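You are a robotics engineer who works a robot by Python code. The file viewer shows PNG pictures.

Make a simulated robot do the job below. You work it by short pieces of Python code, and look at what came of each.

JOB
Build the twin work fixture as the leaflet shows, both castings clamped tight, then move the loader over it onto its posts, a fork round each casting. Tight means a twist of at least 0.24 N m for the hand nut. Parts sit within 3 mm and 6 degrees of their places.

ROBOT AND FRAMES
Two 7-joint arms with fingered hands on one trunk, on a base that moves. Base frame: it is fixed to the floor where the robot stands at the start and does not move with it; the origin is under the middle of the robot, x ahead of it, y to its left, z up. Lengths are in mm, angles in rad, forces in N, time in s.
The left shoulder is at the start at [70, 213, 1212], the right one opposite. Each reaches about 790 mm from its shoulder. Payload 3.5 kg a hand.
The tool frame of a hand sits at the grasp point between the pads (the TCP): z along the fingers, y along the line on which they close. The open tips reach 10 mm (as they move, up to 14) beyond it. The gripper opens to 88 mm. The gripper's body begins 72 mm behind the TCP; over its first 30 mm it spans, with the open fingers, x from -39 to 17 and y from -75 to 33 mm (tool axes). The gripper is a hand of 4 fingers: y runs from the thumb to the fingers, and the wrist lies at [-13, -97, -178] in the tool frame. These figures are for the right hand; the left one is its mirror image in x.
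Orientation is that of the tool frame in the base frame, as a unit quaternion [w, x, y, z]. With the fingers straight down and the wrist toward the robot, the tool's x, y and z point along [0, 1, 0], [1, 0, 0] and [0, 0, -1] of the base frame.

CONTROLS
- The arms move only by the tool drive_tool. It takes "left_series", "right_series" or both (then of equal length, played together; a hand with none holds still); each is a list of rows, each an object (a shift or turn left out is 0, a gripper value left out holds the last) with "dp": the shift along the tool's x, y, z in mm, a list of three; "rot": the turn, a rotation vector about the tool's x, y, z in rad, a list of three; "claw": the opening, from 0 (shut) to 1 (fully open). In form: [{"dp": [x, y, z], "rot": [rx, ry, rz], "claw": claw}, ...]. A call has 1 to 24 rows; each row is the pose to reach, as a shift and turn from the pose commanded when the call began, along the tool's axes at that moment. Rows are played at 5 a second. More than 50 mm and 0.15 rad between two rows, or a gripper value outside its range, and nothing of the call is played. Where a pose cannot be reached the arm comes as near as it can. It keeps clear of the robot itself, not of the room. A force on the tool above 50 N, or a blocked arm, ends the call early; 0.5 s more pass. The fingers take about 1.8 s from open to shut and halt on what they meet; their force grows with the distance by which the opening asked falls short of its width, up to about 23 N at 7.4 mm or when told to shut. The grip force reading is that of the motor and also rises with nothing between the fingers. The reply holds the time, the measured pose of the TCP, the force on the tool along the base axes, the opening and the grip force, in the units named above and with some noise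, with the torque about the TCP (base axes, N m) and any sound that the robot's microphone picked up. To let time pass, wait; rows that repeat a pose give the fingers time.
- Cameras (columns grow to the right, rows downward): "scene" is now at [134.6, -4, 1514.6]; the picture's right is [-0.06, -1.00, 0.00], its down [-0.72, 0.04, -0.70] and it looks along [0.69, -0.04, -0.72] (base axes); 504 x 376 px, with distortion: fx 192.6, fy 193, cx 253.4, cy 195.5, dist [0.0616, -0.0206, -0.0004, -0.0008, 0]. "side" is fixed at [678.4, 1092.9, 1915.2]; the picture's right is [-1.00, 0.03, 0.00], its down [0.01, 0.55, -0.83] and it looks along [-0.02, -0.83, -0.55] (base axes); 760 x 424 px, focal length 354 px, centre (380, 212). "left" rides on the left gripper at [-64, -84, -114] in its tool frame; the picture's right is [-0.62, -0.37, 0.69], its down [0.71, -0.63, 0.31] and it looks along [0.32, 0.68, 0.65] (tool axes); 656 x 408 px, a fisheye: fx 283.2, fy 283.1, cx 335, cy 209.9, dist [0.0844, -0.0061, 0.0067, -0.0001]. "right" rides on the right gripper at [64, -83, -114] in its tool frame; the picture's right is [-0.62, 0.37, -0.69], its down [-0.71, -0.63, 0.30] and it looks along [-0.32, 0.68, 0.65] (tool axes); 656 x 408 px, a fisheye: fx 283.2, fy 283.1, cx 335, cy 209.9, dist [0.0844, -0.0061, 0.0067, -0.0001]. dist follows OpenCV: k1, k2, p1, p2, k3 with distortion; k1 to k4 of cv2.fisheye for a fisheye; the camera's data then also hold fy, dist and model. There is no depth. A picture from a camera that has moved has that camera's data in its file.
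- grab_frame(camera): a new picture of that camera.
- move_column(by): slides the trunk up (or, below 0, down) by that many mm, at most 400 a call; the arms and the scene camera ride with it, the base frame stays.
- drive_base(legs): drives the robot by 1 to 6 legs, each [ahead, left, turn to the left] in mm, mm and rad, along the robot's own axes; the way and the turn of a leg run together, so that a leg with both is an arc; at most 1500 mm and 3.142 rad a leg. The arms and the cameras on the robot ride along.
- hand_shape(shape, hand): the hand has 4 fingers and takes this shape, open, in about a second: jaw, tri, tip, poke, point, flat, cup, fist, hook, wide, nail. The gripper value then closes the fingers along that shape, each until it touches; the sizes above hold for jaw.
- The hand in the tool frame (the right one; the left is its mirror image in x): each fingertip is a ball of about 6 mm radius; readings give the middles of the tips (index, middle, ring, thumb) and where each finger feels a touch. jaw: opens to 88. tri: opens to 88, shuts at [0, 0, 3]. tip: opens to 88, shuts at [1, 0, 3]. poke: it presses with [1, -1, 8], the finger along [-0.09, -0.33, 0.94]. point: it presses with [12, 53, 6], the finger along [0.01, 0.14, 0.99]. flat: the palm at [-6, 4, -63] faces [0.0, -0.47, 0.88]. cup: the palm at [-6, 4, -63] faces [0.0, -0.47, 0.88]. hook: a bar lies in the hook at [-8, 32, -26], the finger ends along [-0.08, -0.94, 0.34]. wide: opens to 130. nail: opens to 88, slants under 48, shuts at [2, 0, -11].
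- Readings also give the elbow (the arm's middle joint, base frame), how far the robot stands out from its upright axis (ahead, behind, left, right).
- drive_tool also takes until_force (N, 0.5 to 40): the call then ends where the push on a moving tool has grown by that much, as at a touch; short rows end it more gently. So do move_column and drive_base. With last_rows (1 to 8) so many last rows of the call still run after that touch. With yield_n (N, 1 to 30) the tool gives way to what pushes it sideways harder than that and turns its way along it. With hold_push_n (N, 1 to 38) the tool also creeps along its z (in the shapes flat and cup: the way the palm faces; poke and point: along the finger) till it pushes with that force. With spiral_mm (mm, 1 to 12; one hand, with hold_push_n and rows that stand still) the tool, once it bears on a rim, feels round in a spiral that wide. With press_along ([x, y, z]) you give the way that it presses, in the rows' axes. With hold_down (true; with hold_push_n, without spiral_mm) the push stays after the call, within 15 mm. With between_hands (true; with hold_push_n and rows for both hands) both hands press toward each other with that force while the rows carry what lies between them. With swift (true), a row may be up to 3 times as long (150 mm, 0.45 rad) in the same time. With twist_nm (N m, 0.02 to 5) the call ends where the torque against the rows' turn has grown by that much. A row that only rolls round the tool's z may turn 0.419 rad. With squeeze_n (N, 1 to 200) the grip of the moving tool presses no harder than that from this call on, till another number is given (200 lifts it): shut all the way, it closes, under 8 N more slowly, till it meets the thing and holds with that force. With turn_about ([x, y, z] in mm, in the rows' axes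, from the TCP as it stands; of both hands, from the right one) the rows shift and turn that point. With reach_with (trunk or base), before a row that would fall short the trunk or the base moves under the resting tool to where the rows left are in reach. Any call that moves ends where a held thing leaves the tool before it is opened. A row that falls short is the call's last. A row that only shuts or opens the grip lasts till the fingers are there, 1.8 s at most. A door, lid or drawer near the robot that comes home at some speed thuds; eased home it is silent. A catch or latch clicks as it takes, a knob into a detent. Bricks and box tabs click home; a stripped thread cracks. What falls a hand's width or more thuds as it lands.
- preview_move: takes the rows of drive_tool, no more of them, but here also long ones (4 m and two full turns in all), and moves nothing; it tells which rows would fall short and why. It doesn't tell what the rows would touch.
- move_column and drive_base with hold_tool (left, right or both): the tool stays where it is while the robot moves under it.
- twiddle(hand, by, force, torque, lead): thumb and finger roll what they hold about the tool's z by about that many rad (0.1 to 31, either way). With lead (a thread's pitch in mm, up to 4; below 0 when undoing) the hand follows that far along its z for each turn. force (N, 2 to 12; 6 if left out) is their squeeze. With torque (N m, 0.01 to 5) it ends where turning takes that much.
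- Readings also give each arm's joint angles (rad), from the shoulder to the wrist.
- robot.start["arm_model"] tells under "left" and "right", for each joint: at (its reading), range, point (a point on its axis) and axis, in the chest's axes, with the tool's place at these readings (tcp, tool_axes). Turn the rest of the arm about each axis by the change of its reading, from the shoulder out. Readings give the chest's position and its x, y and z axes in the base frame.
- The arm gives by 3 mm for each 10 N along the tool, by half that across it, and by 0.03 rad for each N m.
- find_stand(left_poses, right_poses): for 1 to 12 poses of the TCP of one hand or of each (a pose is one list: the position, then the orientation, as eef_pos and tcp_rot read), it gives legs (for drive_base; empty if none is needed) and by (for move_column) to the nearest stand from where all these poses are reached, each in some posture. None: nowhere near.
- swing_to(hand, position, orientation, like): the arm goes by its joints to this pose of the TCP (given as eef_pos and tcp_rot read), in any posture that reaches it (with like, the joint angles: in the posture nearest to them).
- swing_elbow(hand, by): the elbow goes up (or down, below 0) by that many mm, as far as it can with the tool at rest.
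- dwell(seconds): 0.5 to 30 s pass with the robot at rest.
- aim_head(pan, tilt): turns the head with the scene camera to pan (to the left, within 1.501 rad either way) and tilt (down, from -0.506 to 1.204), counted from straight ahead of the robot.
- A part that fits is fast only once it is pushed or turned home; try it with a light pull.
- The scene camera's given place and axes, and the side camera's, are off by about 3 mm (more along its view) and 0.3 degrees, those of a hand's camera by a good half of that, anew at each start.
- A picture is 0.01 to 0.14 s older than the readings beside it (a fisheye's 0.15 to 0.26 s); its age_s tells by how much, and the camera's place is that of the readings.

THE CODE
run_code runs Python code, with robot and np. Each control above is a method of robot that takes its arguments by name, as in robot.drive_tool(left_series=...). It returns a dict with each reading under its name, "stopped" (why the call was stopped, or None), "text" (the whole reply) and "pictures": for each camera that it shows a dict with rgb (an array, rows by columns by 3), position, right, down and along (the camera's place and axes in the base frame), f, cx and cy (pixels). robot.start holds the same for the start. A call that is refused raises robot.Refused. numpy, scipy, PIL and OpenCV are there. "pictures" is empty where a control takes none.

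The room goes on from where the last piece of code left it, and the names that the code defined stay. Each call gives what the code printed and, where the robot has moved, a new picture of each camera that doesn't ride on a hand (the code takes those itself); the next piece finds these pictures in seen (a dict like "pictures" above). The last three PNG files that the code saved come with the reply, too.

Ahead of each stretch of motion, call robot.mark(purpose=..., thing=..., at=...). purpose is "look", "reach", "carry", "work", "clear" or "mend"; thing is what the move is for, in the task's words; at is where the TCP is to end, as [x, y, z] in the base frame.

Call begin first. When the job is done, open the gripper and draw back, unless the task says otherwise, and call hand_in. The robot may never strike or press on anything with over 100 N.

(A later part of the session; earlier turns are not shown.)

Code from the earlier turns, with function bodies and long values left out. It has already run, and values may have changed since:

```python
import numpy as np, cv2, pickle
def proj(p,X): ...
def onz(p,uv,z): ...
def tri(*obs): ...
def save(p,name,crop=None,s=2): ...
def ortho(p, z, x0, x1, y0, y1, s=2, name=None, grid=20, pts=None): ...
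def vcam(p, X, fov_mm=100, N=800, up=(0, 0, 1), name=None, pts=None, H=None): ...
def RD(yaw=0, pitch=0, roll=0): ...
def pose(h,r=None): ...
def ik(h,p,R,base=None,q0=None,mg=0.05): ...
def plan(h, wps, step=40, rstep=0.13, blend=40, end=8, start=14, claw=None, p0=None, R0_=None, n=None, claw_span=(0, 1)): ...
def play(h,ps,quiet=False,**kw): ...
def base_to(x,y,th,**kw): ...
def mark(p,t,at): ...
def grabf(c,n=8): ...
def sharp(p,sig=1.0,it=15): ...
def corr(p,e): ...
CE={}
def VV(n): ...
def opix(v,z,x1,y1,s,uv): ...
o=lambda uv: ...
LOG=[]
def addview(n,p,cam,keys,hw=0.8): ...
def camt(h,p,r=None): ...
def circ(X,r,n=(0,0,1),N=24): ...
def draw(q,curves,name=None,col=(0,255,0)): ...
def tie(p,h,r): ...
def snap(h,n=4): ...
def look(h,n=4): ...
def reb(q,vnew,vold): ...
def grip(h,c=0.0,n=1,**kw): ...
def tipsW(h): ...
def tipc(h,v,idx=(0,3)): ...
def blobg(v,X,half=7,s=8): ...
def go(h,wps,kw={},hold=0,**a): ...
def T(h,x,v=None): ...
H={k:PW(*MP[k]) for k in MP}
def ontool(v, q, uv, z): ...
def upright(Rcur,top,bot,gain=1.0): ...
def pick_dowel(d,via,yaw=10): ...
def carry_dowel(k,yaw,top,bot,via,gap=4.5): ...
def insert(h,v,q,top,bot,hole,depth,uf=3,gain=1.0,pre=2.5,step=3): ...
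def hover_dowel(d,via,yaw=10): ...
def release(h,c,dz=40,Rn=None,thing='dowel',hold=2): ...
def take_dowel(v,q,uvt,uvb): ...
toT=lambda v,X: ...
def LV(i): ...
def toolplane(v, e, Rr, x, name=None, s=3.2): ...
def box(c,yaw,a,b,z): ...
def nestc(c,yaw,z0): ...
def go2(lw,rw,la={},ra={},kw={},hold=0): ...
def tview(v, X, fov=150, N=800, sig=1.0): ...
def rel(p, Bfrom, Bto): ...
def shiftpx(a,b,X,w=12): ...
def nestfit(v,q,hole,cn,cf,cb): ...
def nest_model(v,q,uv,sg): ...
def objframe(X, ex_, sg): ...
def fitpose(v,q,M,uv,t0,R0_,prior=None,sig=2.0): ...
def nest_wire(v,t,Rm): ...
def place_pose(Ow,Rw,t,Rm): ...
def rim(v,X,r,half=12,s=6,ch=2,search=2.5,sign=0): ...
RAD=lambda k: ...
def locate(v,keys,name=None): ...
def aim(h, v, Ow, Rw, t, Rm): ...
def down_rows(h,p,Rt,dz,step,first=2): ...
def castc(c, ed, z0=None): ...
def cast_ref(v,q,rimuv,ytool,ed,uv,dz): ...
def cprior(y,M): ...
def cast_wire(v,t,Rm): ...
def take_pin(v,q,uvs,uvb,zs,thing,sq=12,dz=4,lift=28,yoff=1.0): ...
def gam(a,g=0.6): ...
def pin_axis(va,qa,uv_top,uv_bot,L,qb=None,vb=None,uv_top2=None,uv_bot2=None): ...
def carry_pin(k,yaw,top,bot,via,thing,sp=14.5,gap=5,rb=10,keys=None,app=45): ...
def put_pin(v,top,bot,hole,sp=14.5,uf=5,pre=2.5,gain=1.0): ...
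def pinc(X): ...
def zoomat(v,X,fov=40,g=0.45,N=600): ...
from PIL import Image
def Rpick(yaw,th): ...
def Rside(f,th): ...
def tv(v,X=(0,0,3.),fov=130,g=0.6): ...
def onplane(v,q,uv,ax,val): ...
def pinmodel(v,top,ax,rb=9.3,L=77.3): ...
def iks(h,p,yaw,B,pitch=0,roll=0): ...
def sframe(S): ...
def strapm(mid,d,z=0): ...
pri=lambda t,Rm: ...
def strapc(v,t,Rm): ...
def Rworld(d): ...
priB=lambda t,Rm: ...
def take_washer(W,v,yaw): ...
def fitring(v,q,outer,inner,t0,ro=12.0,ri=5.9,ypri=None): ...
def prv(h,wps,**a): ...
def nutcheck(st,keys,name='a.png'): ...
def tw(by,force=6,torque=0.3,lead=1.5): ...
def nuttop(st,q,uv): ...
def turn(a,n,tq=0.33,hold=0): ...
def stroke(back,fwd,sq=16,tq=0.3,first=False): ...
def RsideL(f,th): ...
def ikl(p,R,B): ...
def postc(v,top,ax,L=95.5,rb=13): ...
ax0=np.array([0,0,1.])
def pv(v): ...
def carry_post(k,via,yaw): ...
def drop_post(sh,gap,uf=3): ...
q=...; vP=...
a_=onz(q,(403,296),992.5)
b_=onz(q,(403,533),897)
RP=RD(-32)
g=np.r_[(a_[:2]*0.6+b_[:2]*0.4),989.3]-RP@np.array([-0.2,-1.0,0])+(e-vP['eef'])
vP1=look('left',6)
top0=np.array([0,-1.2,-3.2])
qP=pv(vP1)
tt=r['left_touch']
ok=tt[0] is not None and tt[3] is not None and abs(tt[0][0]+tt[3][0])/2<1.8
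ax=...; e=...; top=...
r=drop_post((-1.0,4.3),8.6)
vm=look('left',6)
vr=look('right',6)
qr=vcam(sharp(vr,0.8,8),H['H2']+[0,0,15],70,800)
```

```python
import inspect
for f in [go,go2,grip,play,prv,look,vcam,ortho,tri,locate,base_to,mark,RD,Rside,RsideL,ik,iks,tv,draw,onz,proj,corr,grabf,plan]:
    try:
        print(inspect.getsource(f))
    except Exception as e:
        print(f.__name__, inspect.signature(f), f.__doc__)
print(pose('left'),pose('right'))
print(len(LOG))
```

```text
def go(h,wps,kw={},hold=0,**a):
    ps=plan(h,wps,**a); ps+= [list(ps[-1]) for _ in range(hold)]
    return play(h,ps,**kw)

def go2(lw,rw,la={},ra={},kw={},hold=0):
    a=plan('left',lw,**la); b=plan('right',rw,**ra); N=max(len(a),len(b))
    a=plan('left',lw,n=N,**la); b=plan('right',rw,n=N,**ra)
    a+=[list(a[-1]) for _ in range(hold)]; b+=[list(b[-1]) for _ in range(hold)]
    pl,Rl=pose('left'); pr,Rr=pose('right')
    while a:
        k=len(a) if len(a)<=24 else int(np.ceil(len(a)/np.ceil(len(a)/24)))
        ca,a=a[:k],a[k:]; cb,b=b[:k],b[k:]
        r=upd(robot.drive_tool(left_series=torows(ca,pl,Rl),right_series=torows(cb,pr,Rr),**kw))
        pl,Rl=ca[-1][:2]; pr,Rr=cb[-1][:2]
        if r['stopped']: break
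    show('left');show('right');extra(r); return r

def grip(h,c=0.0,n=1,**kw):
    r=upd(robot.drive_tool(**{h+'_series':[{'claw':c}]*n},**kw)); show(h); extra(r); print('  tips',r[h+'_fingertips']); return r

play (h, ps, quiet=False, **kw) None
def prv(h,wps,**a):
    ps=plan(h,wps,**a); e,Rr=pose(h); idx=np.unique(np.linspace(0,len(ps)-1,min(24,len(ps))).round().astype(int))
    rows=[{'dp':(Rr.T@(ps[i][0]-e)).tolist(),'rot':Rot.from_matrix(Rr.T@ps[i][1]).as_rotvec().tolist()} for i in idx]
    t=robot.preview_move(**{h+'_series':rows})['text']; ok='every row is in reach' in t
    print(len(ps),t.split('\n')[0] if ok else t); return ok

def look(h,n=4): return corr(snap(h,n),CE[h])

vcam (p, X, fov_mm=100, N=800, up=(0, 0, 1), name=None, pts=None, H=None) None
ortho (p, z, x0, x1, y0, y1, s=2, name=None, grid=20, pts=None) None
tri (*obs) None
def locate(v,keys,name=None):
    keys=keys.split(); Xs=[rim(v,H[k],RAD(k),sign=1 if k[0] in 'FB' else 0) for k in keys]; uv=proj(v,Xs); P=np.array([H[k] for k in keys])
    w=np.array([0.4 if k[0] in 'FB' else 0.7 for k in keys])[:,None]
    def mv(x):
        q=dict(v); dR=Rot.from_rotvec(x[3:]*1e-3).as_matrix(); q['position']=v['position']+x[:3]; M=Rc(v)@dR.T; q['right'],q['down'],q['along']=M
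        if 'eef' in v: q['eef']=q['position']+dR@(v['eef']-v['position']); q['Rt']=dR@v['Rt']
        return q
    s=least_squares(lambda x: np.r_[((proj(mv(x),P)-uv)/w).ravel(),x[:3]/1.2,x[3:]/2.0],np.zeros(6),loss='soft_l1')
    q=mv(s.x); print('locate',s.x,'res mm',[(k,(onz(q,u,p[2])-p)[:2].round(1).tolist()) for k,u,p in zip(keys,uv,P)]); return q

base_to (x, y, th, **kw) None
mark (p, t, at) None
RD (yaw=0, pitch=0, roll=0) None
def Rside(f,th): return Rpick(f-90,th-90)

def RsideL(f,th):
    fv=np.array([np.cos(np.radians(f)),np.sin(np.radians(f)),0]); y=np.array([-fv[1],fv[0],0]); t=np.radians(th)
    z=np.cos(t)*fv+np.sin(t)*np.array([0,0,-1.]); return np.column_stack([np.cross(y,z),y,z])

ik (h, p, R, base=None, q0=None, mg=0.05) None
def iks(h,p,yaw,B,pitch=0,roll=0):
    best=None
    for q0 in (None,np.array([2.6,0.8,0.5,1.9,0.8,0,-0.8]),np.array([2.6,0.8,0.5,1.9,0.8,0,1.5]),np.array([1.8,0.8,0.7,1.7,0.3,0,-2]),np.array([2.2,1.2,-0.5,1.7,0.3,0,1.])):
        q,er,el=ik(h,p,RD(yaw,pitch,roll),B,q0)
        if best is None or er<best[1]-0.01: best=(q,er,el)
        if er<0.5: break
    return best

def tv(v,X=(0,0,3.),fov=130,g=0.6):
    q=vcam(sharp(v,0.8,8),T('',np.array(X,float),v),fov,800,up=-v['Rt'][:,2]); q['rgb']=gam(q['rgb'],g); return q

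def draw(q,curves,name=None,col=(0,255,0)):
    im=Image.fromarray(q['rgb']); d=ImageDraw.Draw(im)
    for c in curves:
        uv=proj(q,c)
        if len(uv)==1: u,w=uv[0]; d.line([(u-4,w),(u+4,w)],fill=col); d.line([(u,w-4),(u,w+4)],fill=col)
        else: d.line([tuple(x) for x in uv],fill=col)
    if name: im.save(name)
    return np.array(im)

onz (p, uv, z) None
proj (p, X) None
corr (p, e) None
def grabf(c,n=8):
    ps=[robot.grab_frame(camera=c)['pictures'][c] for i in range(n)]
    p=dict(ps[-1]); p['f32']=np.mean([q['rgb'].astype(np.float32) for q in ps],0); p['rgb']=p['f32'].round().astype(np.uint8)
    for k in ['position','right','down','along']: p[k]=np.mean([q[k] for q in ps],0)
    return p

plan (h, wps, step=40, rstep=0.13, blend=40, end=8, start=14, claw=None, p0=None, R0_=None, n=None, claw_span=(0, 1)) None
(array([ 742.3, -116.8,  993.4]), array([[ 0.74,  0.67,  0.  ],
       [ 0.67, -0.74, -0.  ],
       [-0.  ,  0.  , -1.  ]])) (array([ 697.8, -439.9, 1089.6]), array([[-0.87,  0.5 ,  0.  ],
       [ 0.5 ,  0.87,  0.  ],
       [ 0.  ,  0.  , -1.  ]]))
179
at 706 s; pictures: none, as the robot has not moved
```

```python
sc=corr(grabf('scene',8),CE['scene']); sd=corr(grabf('side',8),CE['side'])
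vl=look('left'); vr=look('right')
print(sc['position'],sc['along'])
a=np.hstack([gam(vl['rgb'],0.7),gam(vr['rgb'],0.7)])
Image.fromarray(a).save('a.png')
Image.fromarray(sc['rgb']).resize((1512,1128),Image.LANCZOS).save('b.png')
q=vcam(sharp(sd,0.8,8),np.array([850,-230,930.]),700,900); Image.fromarray(q['rgb']).save('c.png')
import os; print(os.getcwd(), sorted(os.listdir('.'))[:200])
```

```text
[ 357.62 -230.16 1512.24] [ 0.69 -0.08 -0.72]
/workdir/runs/start0 ['.link', '.mark', '.new', '.shown', 'a.png', 'b.png', 'c.png', 'l.png', 'leaf.png', 'leaf2.png', 'left.png', 'now.json', 'o.png', 'o1.png', 'o2.png', 'o3.png', 'pat.png', 'pics', 'printed.txt', 'r.png', 'right.png', 's.png', 'scene.png', 'side.png', 'side2.png', 'sim.png', 't.png', 't2.png', 't3.png']
at 706 s; pictures: a.png, b.png, c.png
```

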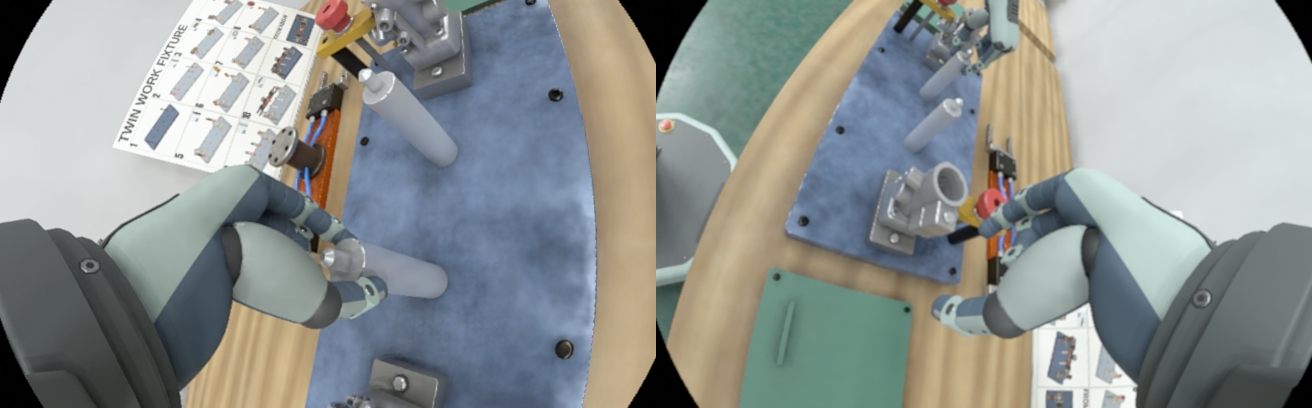

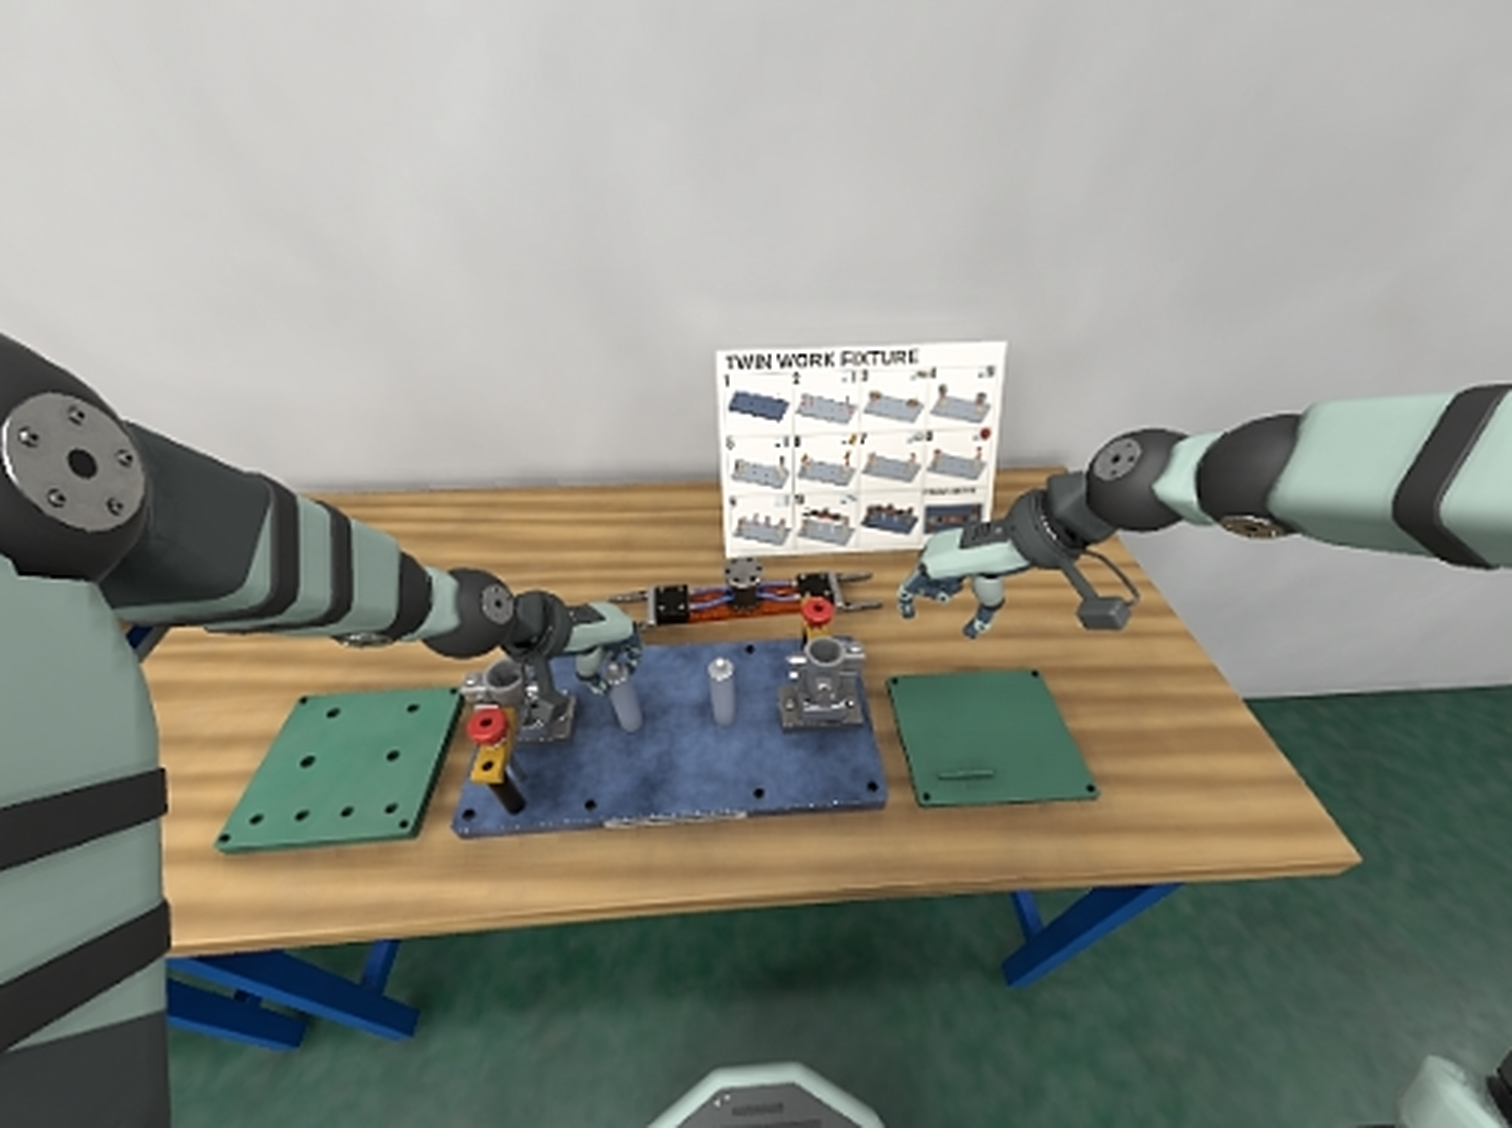

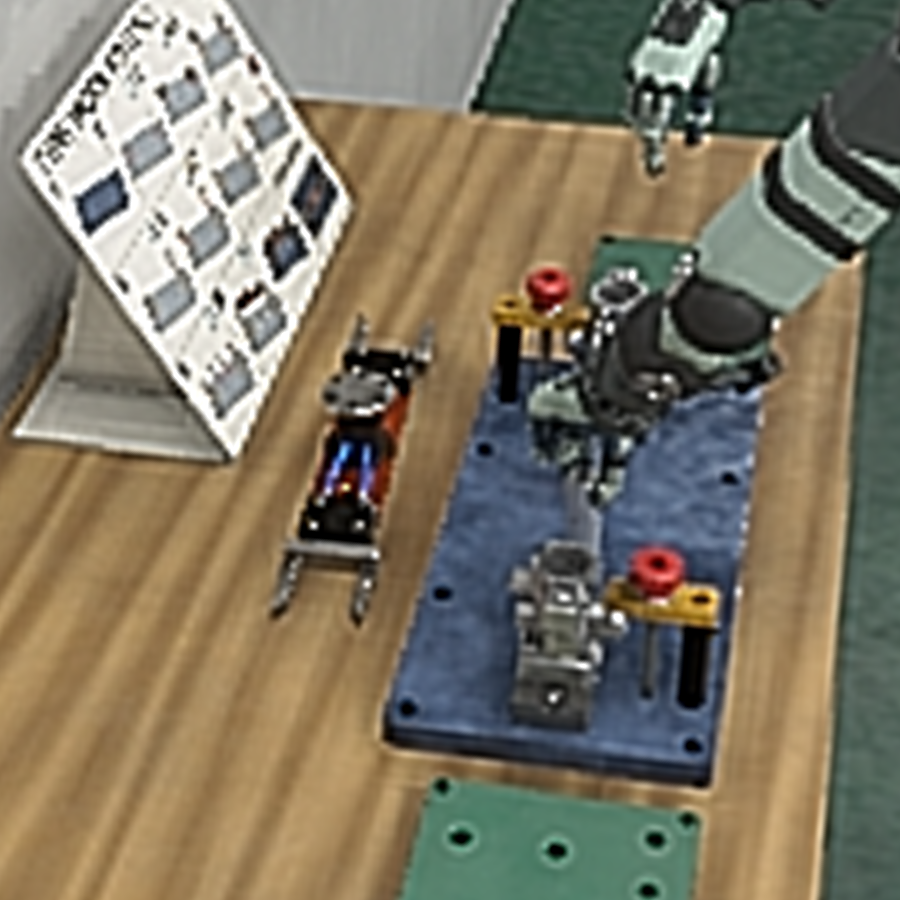

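```python
Xl=np.array([915,-280,910.])
res=[]
for i in range(len(LOG)):
    try: v=LV(i)
    except Exception as e: continue
    d=Xl-v['position']; dist=np.linalg.norm(d); ang=np.degrees(np.arccos(d@v['along']/dist))
    uv=proj(v,[Xl])[0]
    if 0<uv[0]<v['rgb'].shape[1] and 0<uv[1]<v['rgb'].shape[0] and ang<80: res.append((dist,i,ang,uv.round(),v['position'].round()))
for r in sorted(res,key=lambda r:r[0])[:45]: print(round(r[0]),r[1:])
```

```text
258 (104, np.float64(10.612520339952352), array([384., 192.]), array([ 806., -474., 1041.]))
272 (102, np.float64(10.327460390615318), array([386., 208.]), array([ 805., -472., 1069.]))
299 (59, np.float64(27.36339677684081), array([338.,  72.]), array([ 644., -279., 1037.]))
300 (57, np.float64(27.1288329773454), array([338.,  73.]), array([ 644., -279., 1038.]))
309 (110, np.float64(18.676298221861153), array([371., 296.]), array([ 729., -423., 1111.]))
311 (147, np.float64(39.060579231641384), array([295., 406.]), array([ 815., -446., 1153.]))
311 (55, np.float64(24.082635352159944), array([320.,  90.]), array([ 646., -277., 1066.]))
312 (26, np.float64(18.61418142684327), array([246., 183.]), array([ 636., -343., 1034.]))
313 (125, np.float64(13.110150301295638), array([364., 268.]), array([ 709., -410., 1107.]))
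323 (24, np.float64(15.237029431717126), array([261., 193.]), array([ 635., -346., 1057.]))
327 (124, np.float64(12.782844743518163), array([350., 271.]), array([ 708., -411., 1127.]))
331 (143, np.float64(15.493929433922307), array([348., 286.]), array([ 714., -416., 1135.]))
331 (142, np.float64(15.629873709412443), array([348., 287.]), array([ 714., -416., 1135.]))
333 (70, np.float64(38.50921550357721), array([147., 270.]), array([ 853., -269., 1237.]))
333 (72, np.float64(38.49998320332195), array([147., 270.]), array([ 853., -269., 1237.]))
333 (68, np.float64(38.52301060561902), array([147., 270.]), array([ 852., -269., 1237.]))
335 (34, np.float64(32.31716358572996), array([201., 304.]), array([ 620., -377., 1035.]))
341 (111, np.float64(18.154317131408718), array([340., 300.]), array([ 731., -424., 1159.]))
343 (144, np.float64(11.700015583562186), array([352., 265.]), array([ 698., -425., 1132.]))
343 (141, np.float64(15.769062754925741), array([338., 288.]), array([ 713., -415., 1153.]))
345 (31, np.float64(30.613475791964976), array([214., 307.]), array([ 619., -381., 1055.]))
348 (80, np.float64(19.572492717727467), array([297., 120.]), array([ 637., -278., 1119.]))
349 (109, np.float64(18.125937157324106), array([337., 300.]), array([ 726., -424., 1166.]))
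349 (78, np.float64(19.467829674803735), array([296., 121.]), array([ 637., -277., 1121.]))
353 (171, np.float64(10.51202233488156), array([290., 236.]), array([ 630., -206., 1105.]))
357 (76, np.float64(19.459744524914818), array([287., 126.]), array([ 639., -278., 1136.]))
366 (100, np.float64(22.70004383555694), array([416., 290.]), array([ 800., -478., 1196.]))
367 (169, np.float64(9.204159038129099), array([303., 243.]), array([ 629., -208., 1128.]))
382 (53, np.float64(19.979466601262743), array([271., 133.]), array([ 636., -270., 1172.]))
384 (179, np.float64(13.154413149531798), array([310., 149.]), array([ 639.,  -98., 1106.]))
384 (177, np.float64(13.154413149531825), array([310., 149.]), array([ 639.,  -98., 1106.]))
395 (175, np.float64(10.679430389740281), array([323., 158.]), array([ 640., -100., 1129.]))
414 (131, np.float64(7.098542436731194), array([330., 175.]), array([ 598., -339., 1169.]))
415 (52, np.float64(48.30224876709647), array([508.,  26.]), array([ 673.,  -61., 1167.]))
421 (73, np.float64(54.589029329050184), array([579.,  53.]), array([ 695.,  -87., 1212.]))
427 (107, np.float64(30.914334816823278), array([488., 243.]), array([ 614., -564., 1015.]))
432 (74, np.float64(20.203792955884612), array([252., 153.]), array([ 632., -278., 1237.]))
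435 (108, np.float64(28.167541506819177), array([472., 248.]), array([ 613., -565., 1040.]))
437 (106, np.float64(27.44636093581809), array([468., 248.]), array([ 613., -565., 1046.]))
440 (61, np.float64(6.341301979295272), array([312., 231.]), array([ 612., -286., 1229.]))
458 (122, np.float64(33.560991922445034), array([428.,  67.]), array([ 642., -637., 1001.]))
460 (60, np.float64(44.38568792601665), array([503.,  53.]), array([ 679.,  -40., 1223.]))
464 (123, np.float64(30.293006238327315), array([411.,  77.]), array([ 643., -636., 1031.]))
469 (121, np.float64(29.28878962072908), array([405.,  80.]), array([ 642., -639., 1039.]))
477 (178, np.float64(2.710901384152608), array([348., 213.]), array([ 600., -482., 1206.]))
at 706 s; pictures: none, as the robot has not moved
```

View /workdir/runs/start0/leaf2.png

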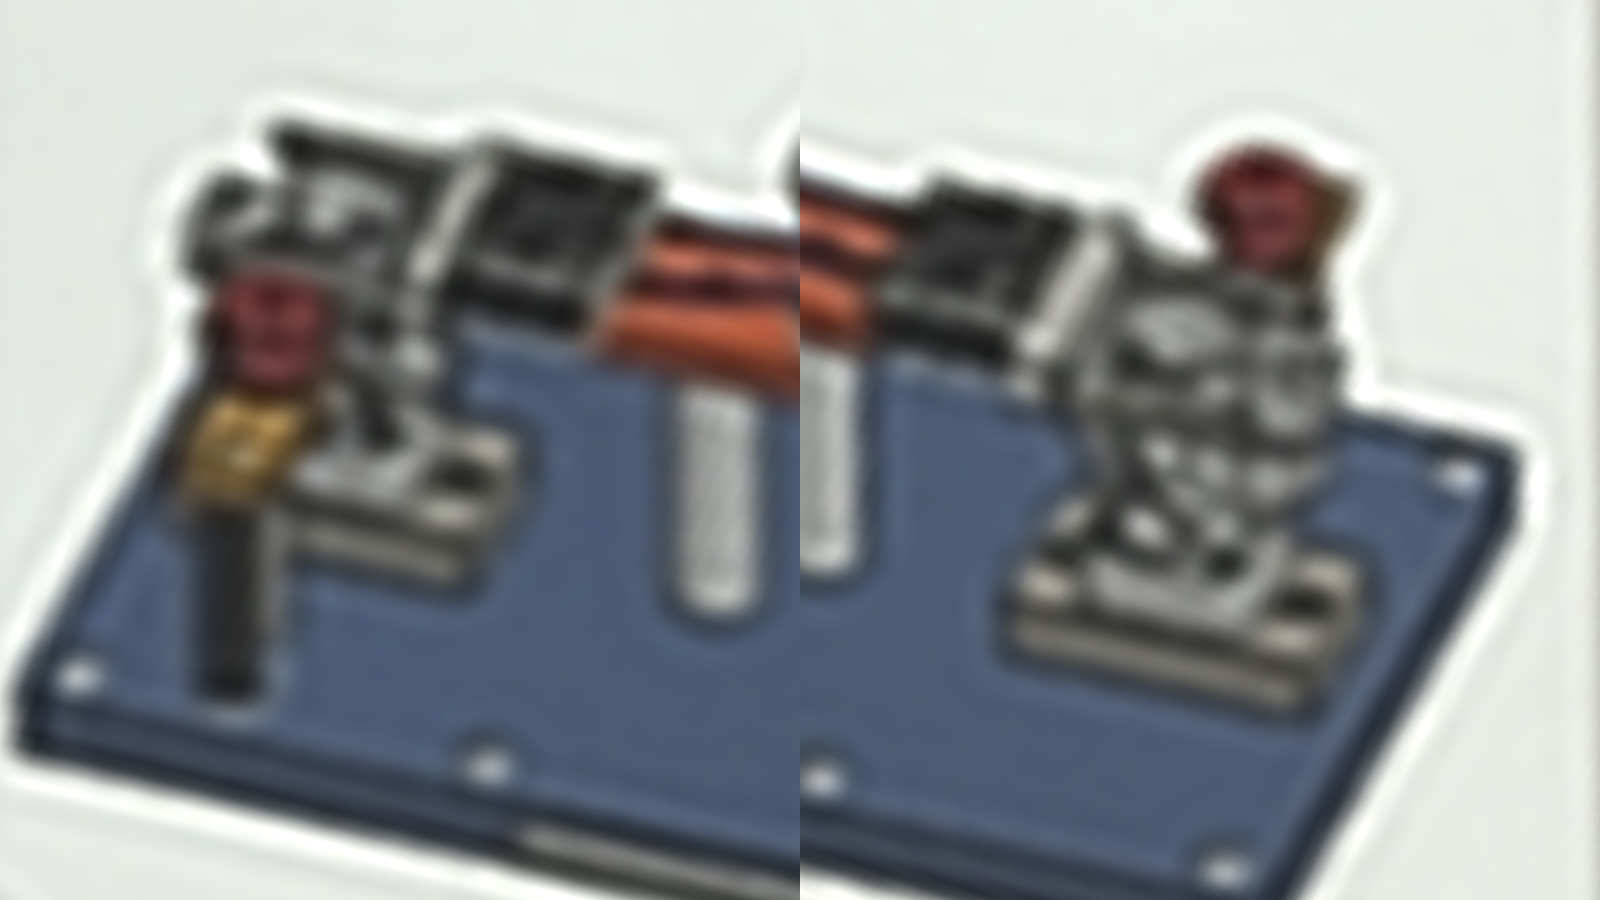

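```python
def vw(v,X,fov,N=800,g=0.65,up=(0,0,1)):
    q=vcam(sharp(v,0.8,8),np.array(X,float),fov,N,up=up); q['rgb']=gam(q['rgb'],g); return q
Xl=np.array([915,-280,915.])
ims=[vw(LV(i),Xl,400,700)['rgb'] for i in (104,59,26,147,70,125)]
Image.fromarray(np.vstack([np.hstack(ims[:3]),np.hstack(ims[3:])])).save('a.png')
ims=[vw(LV(i),Xl,420,700)['rgb'] for i in (171,80,110,53,100,107)]
Image.fromarray(np.vstack([np.hstack(ims[:3]),np.hstack(ims[3:])])).save('b.png')
```

```text
at 706 s; pictures: none, as the robot has not moved
```

View /workdir/runs/start0/a.png

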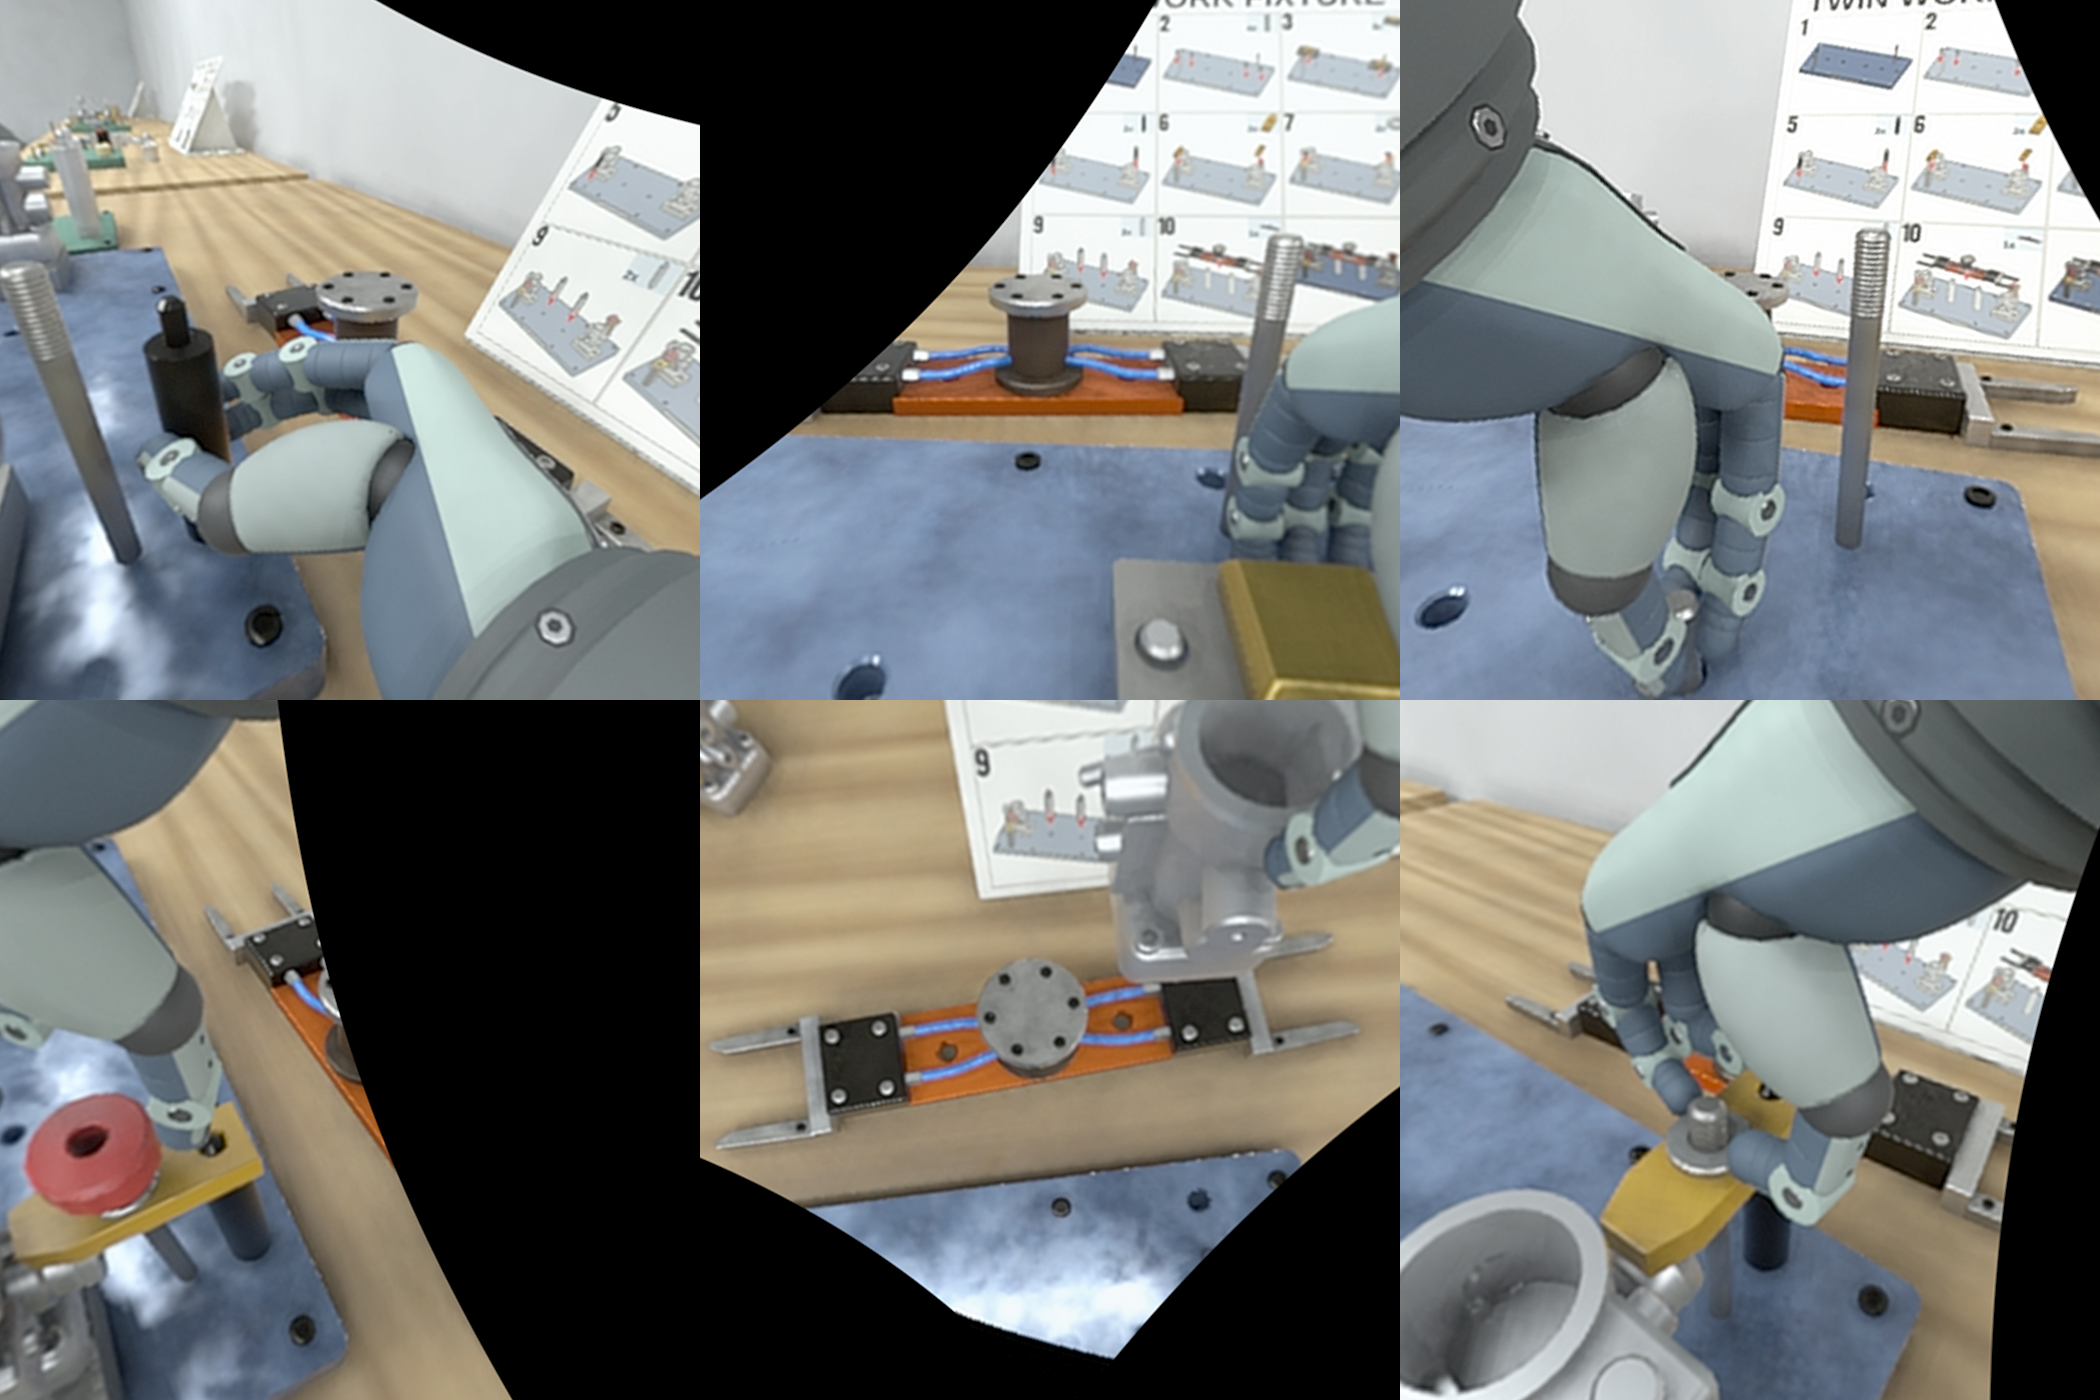

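View /workdir/runs/start0/b.png

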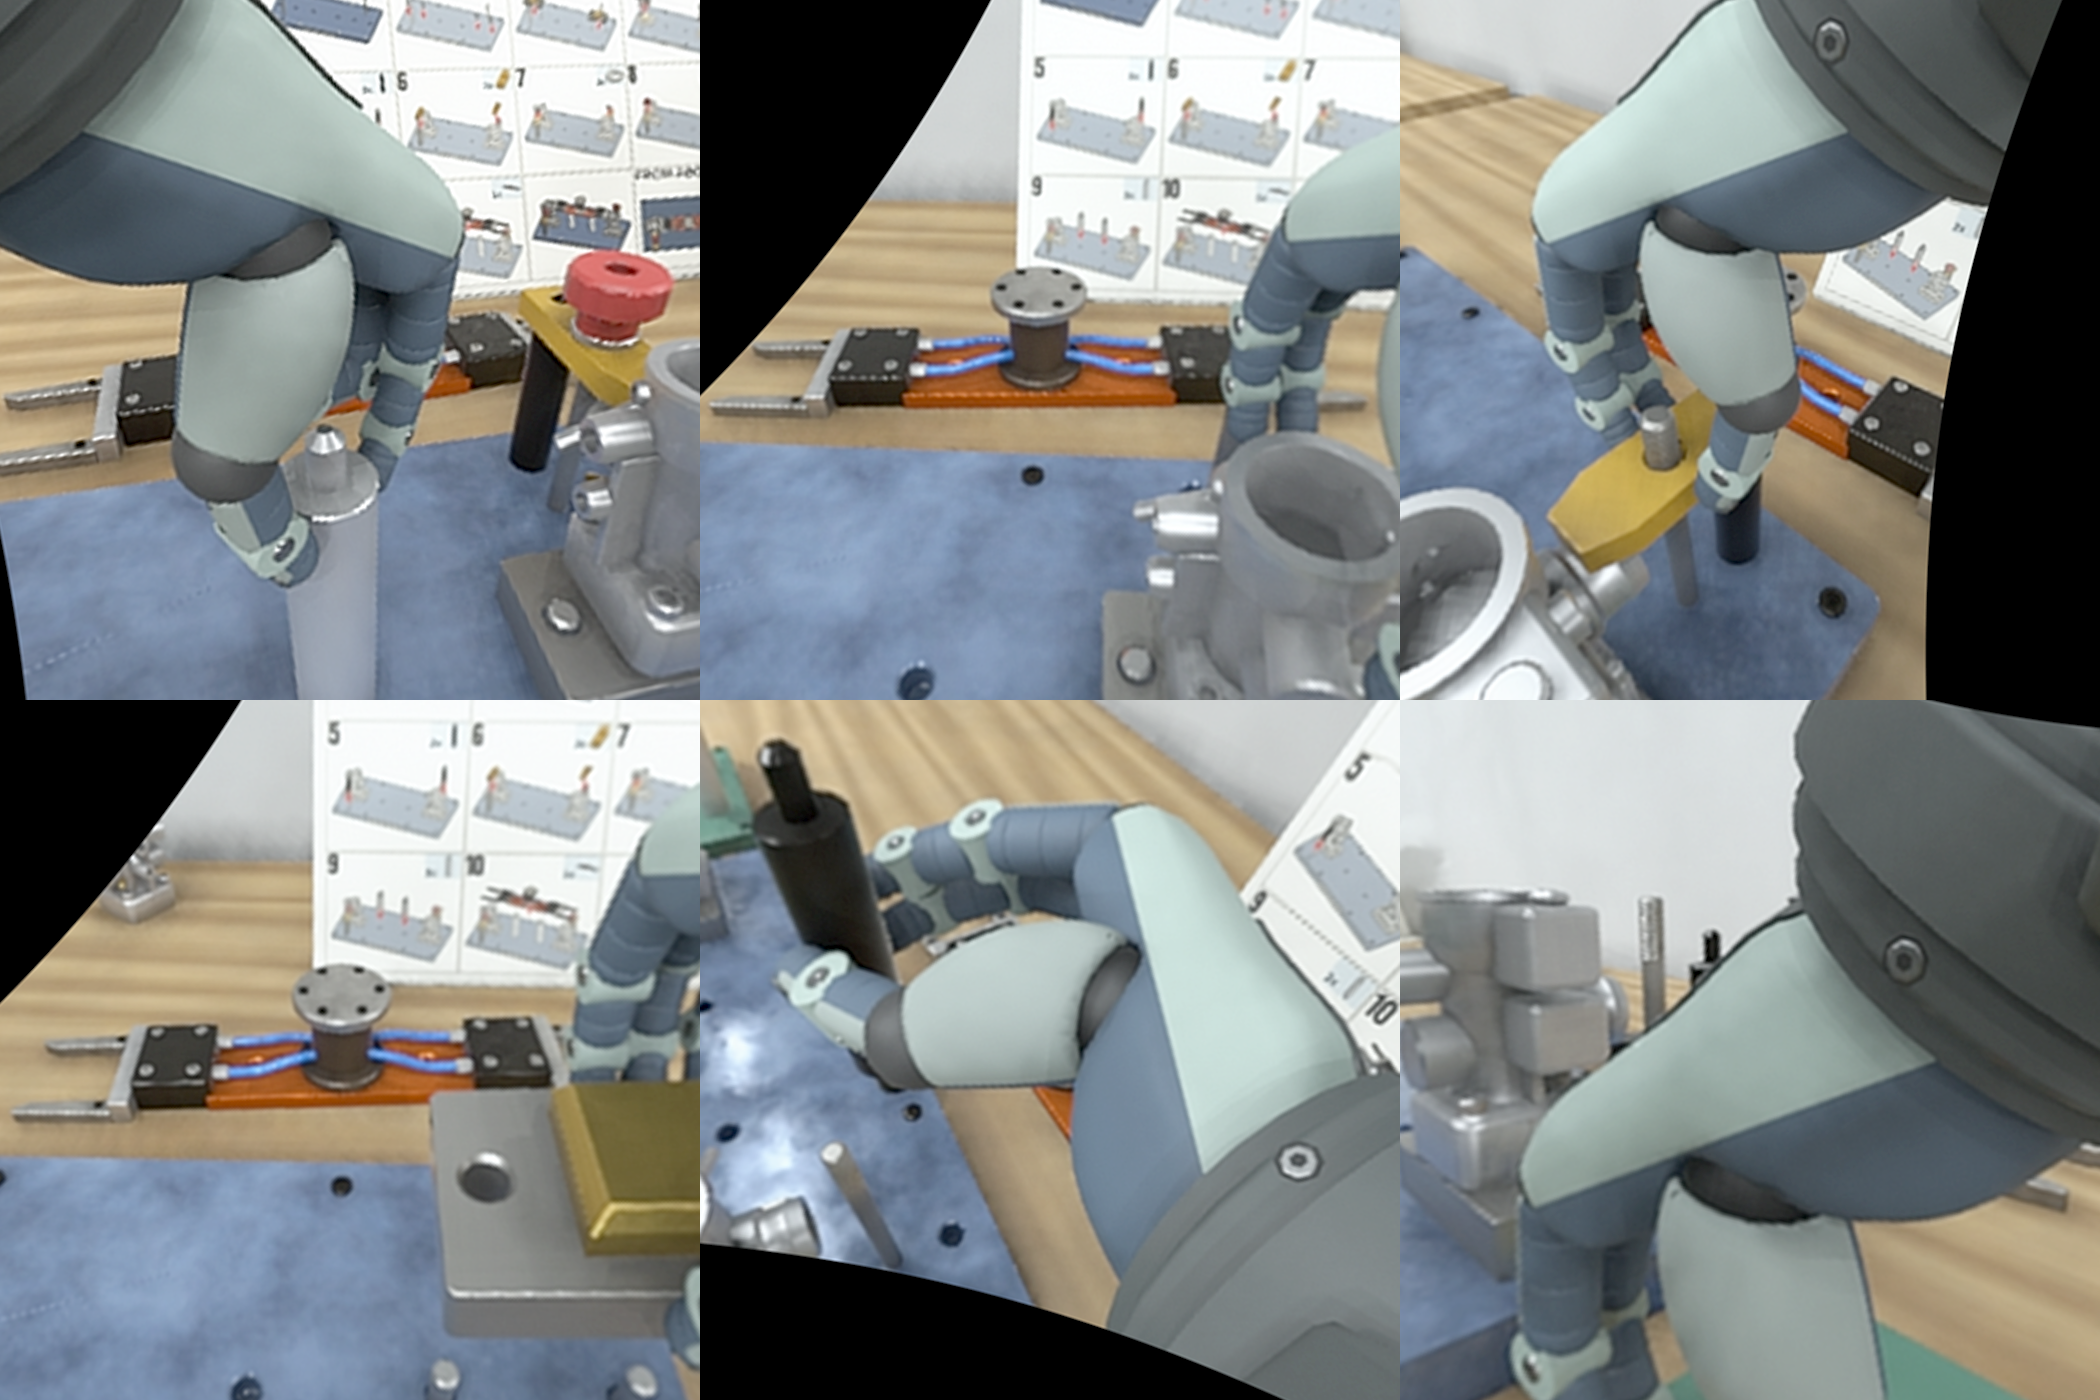

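```python
v70=LV(70); v59=LV(59); v53=LV(53); v80=LV(80); v26=LV(26); v104=LV(104)
def big(v,X,fov,N,Hh,up=(0,0,1),g=0.65):
    q=vcam(sharp(v,0.8,8),np.array(X,float),fov,N,up=up,H=Hh); q['rgb']=gam(q['rgb'],g); return q
q70=big(v70,[915,-270,900],440,2000,800,up=(1,0,0)); save(q70['rgb'],'a.png') if False else Image.fromarray(q70['rgb']).save('a.png')
q53=big(v53,[915,-270,915],440,2000,700); Image.fromarray(q53['rgb']).save('b.png')
q59=big(v59,[915,-270,915],440,2000,700); Image.fromarray(q59['rgb']).save('c.png')
print(q70['rgb'].shape)
```

```text
(800, 2000, 3)
at 706 s; pictures: a.png, b.png, c.png
```

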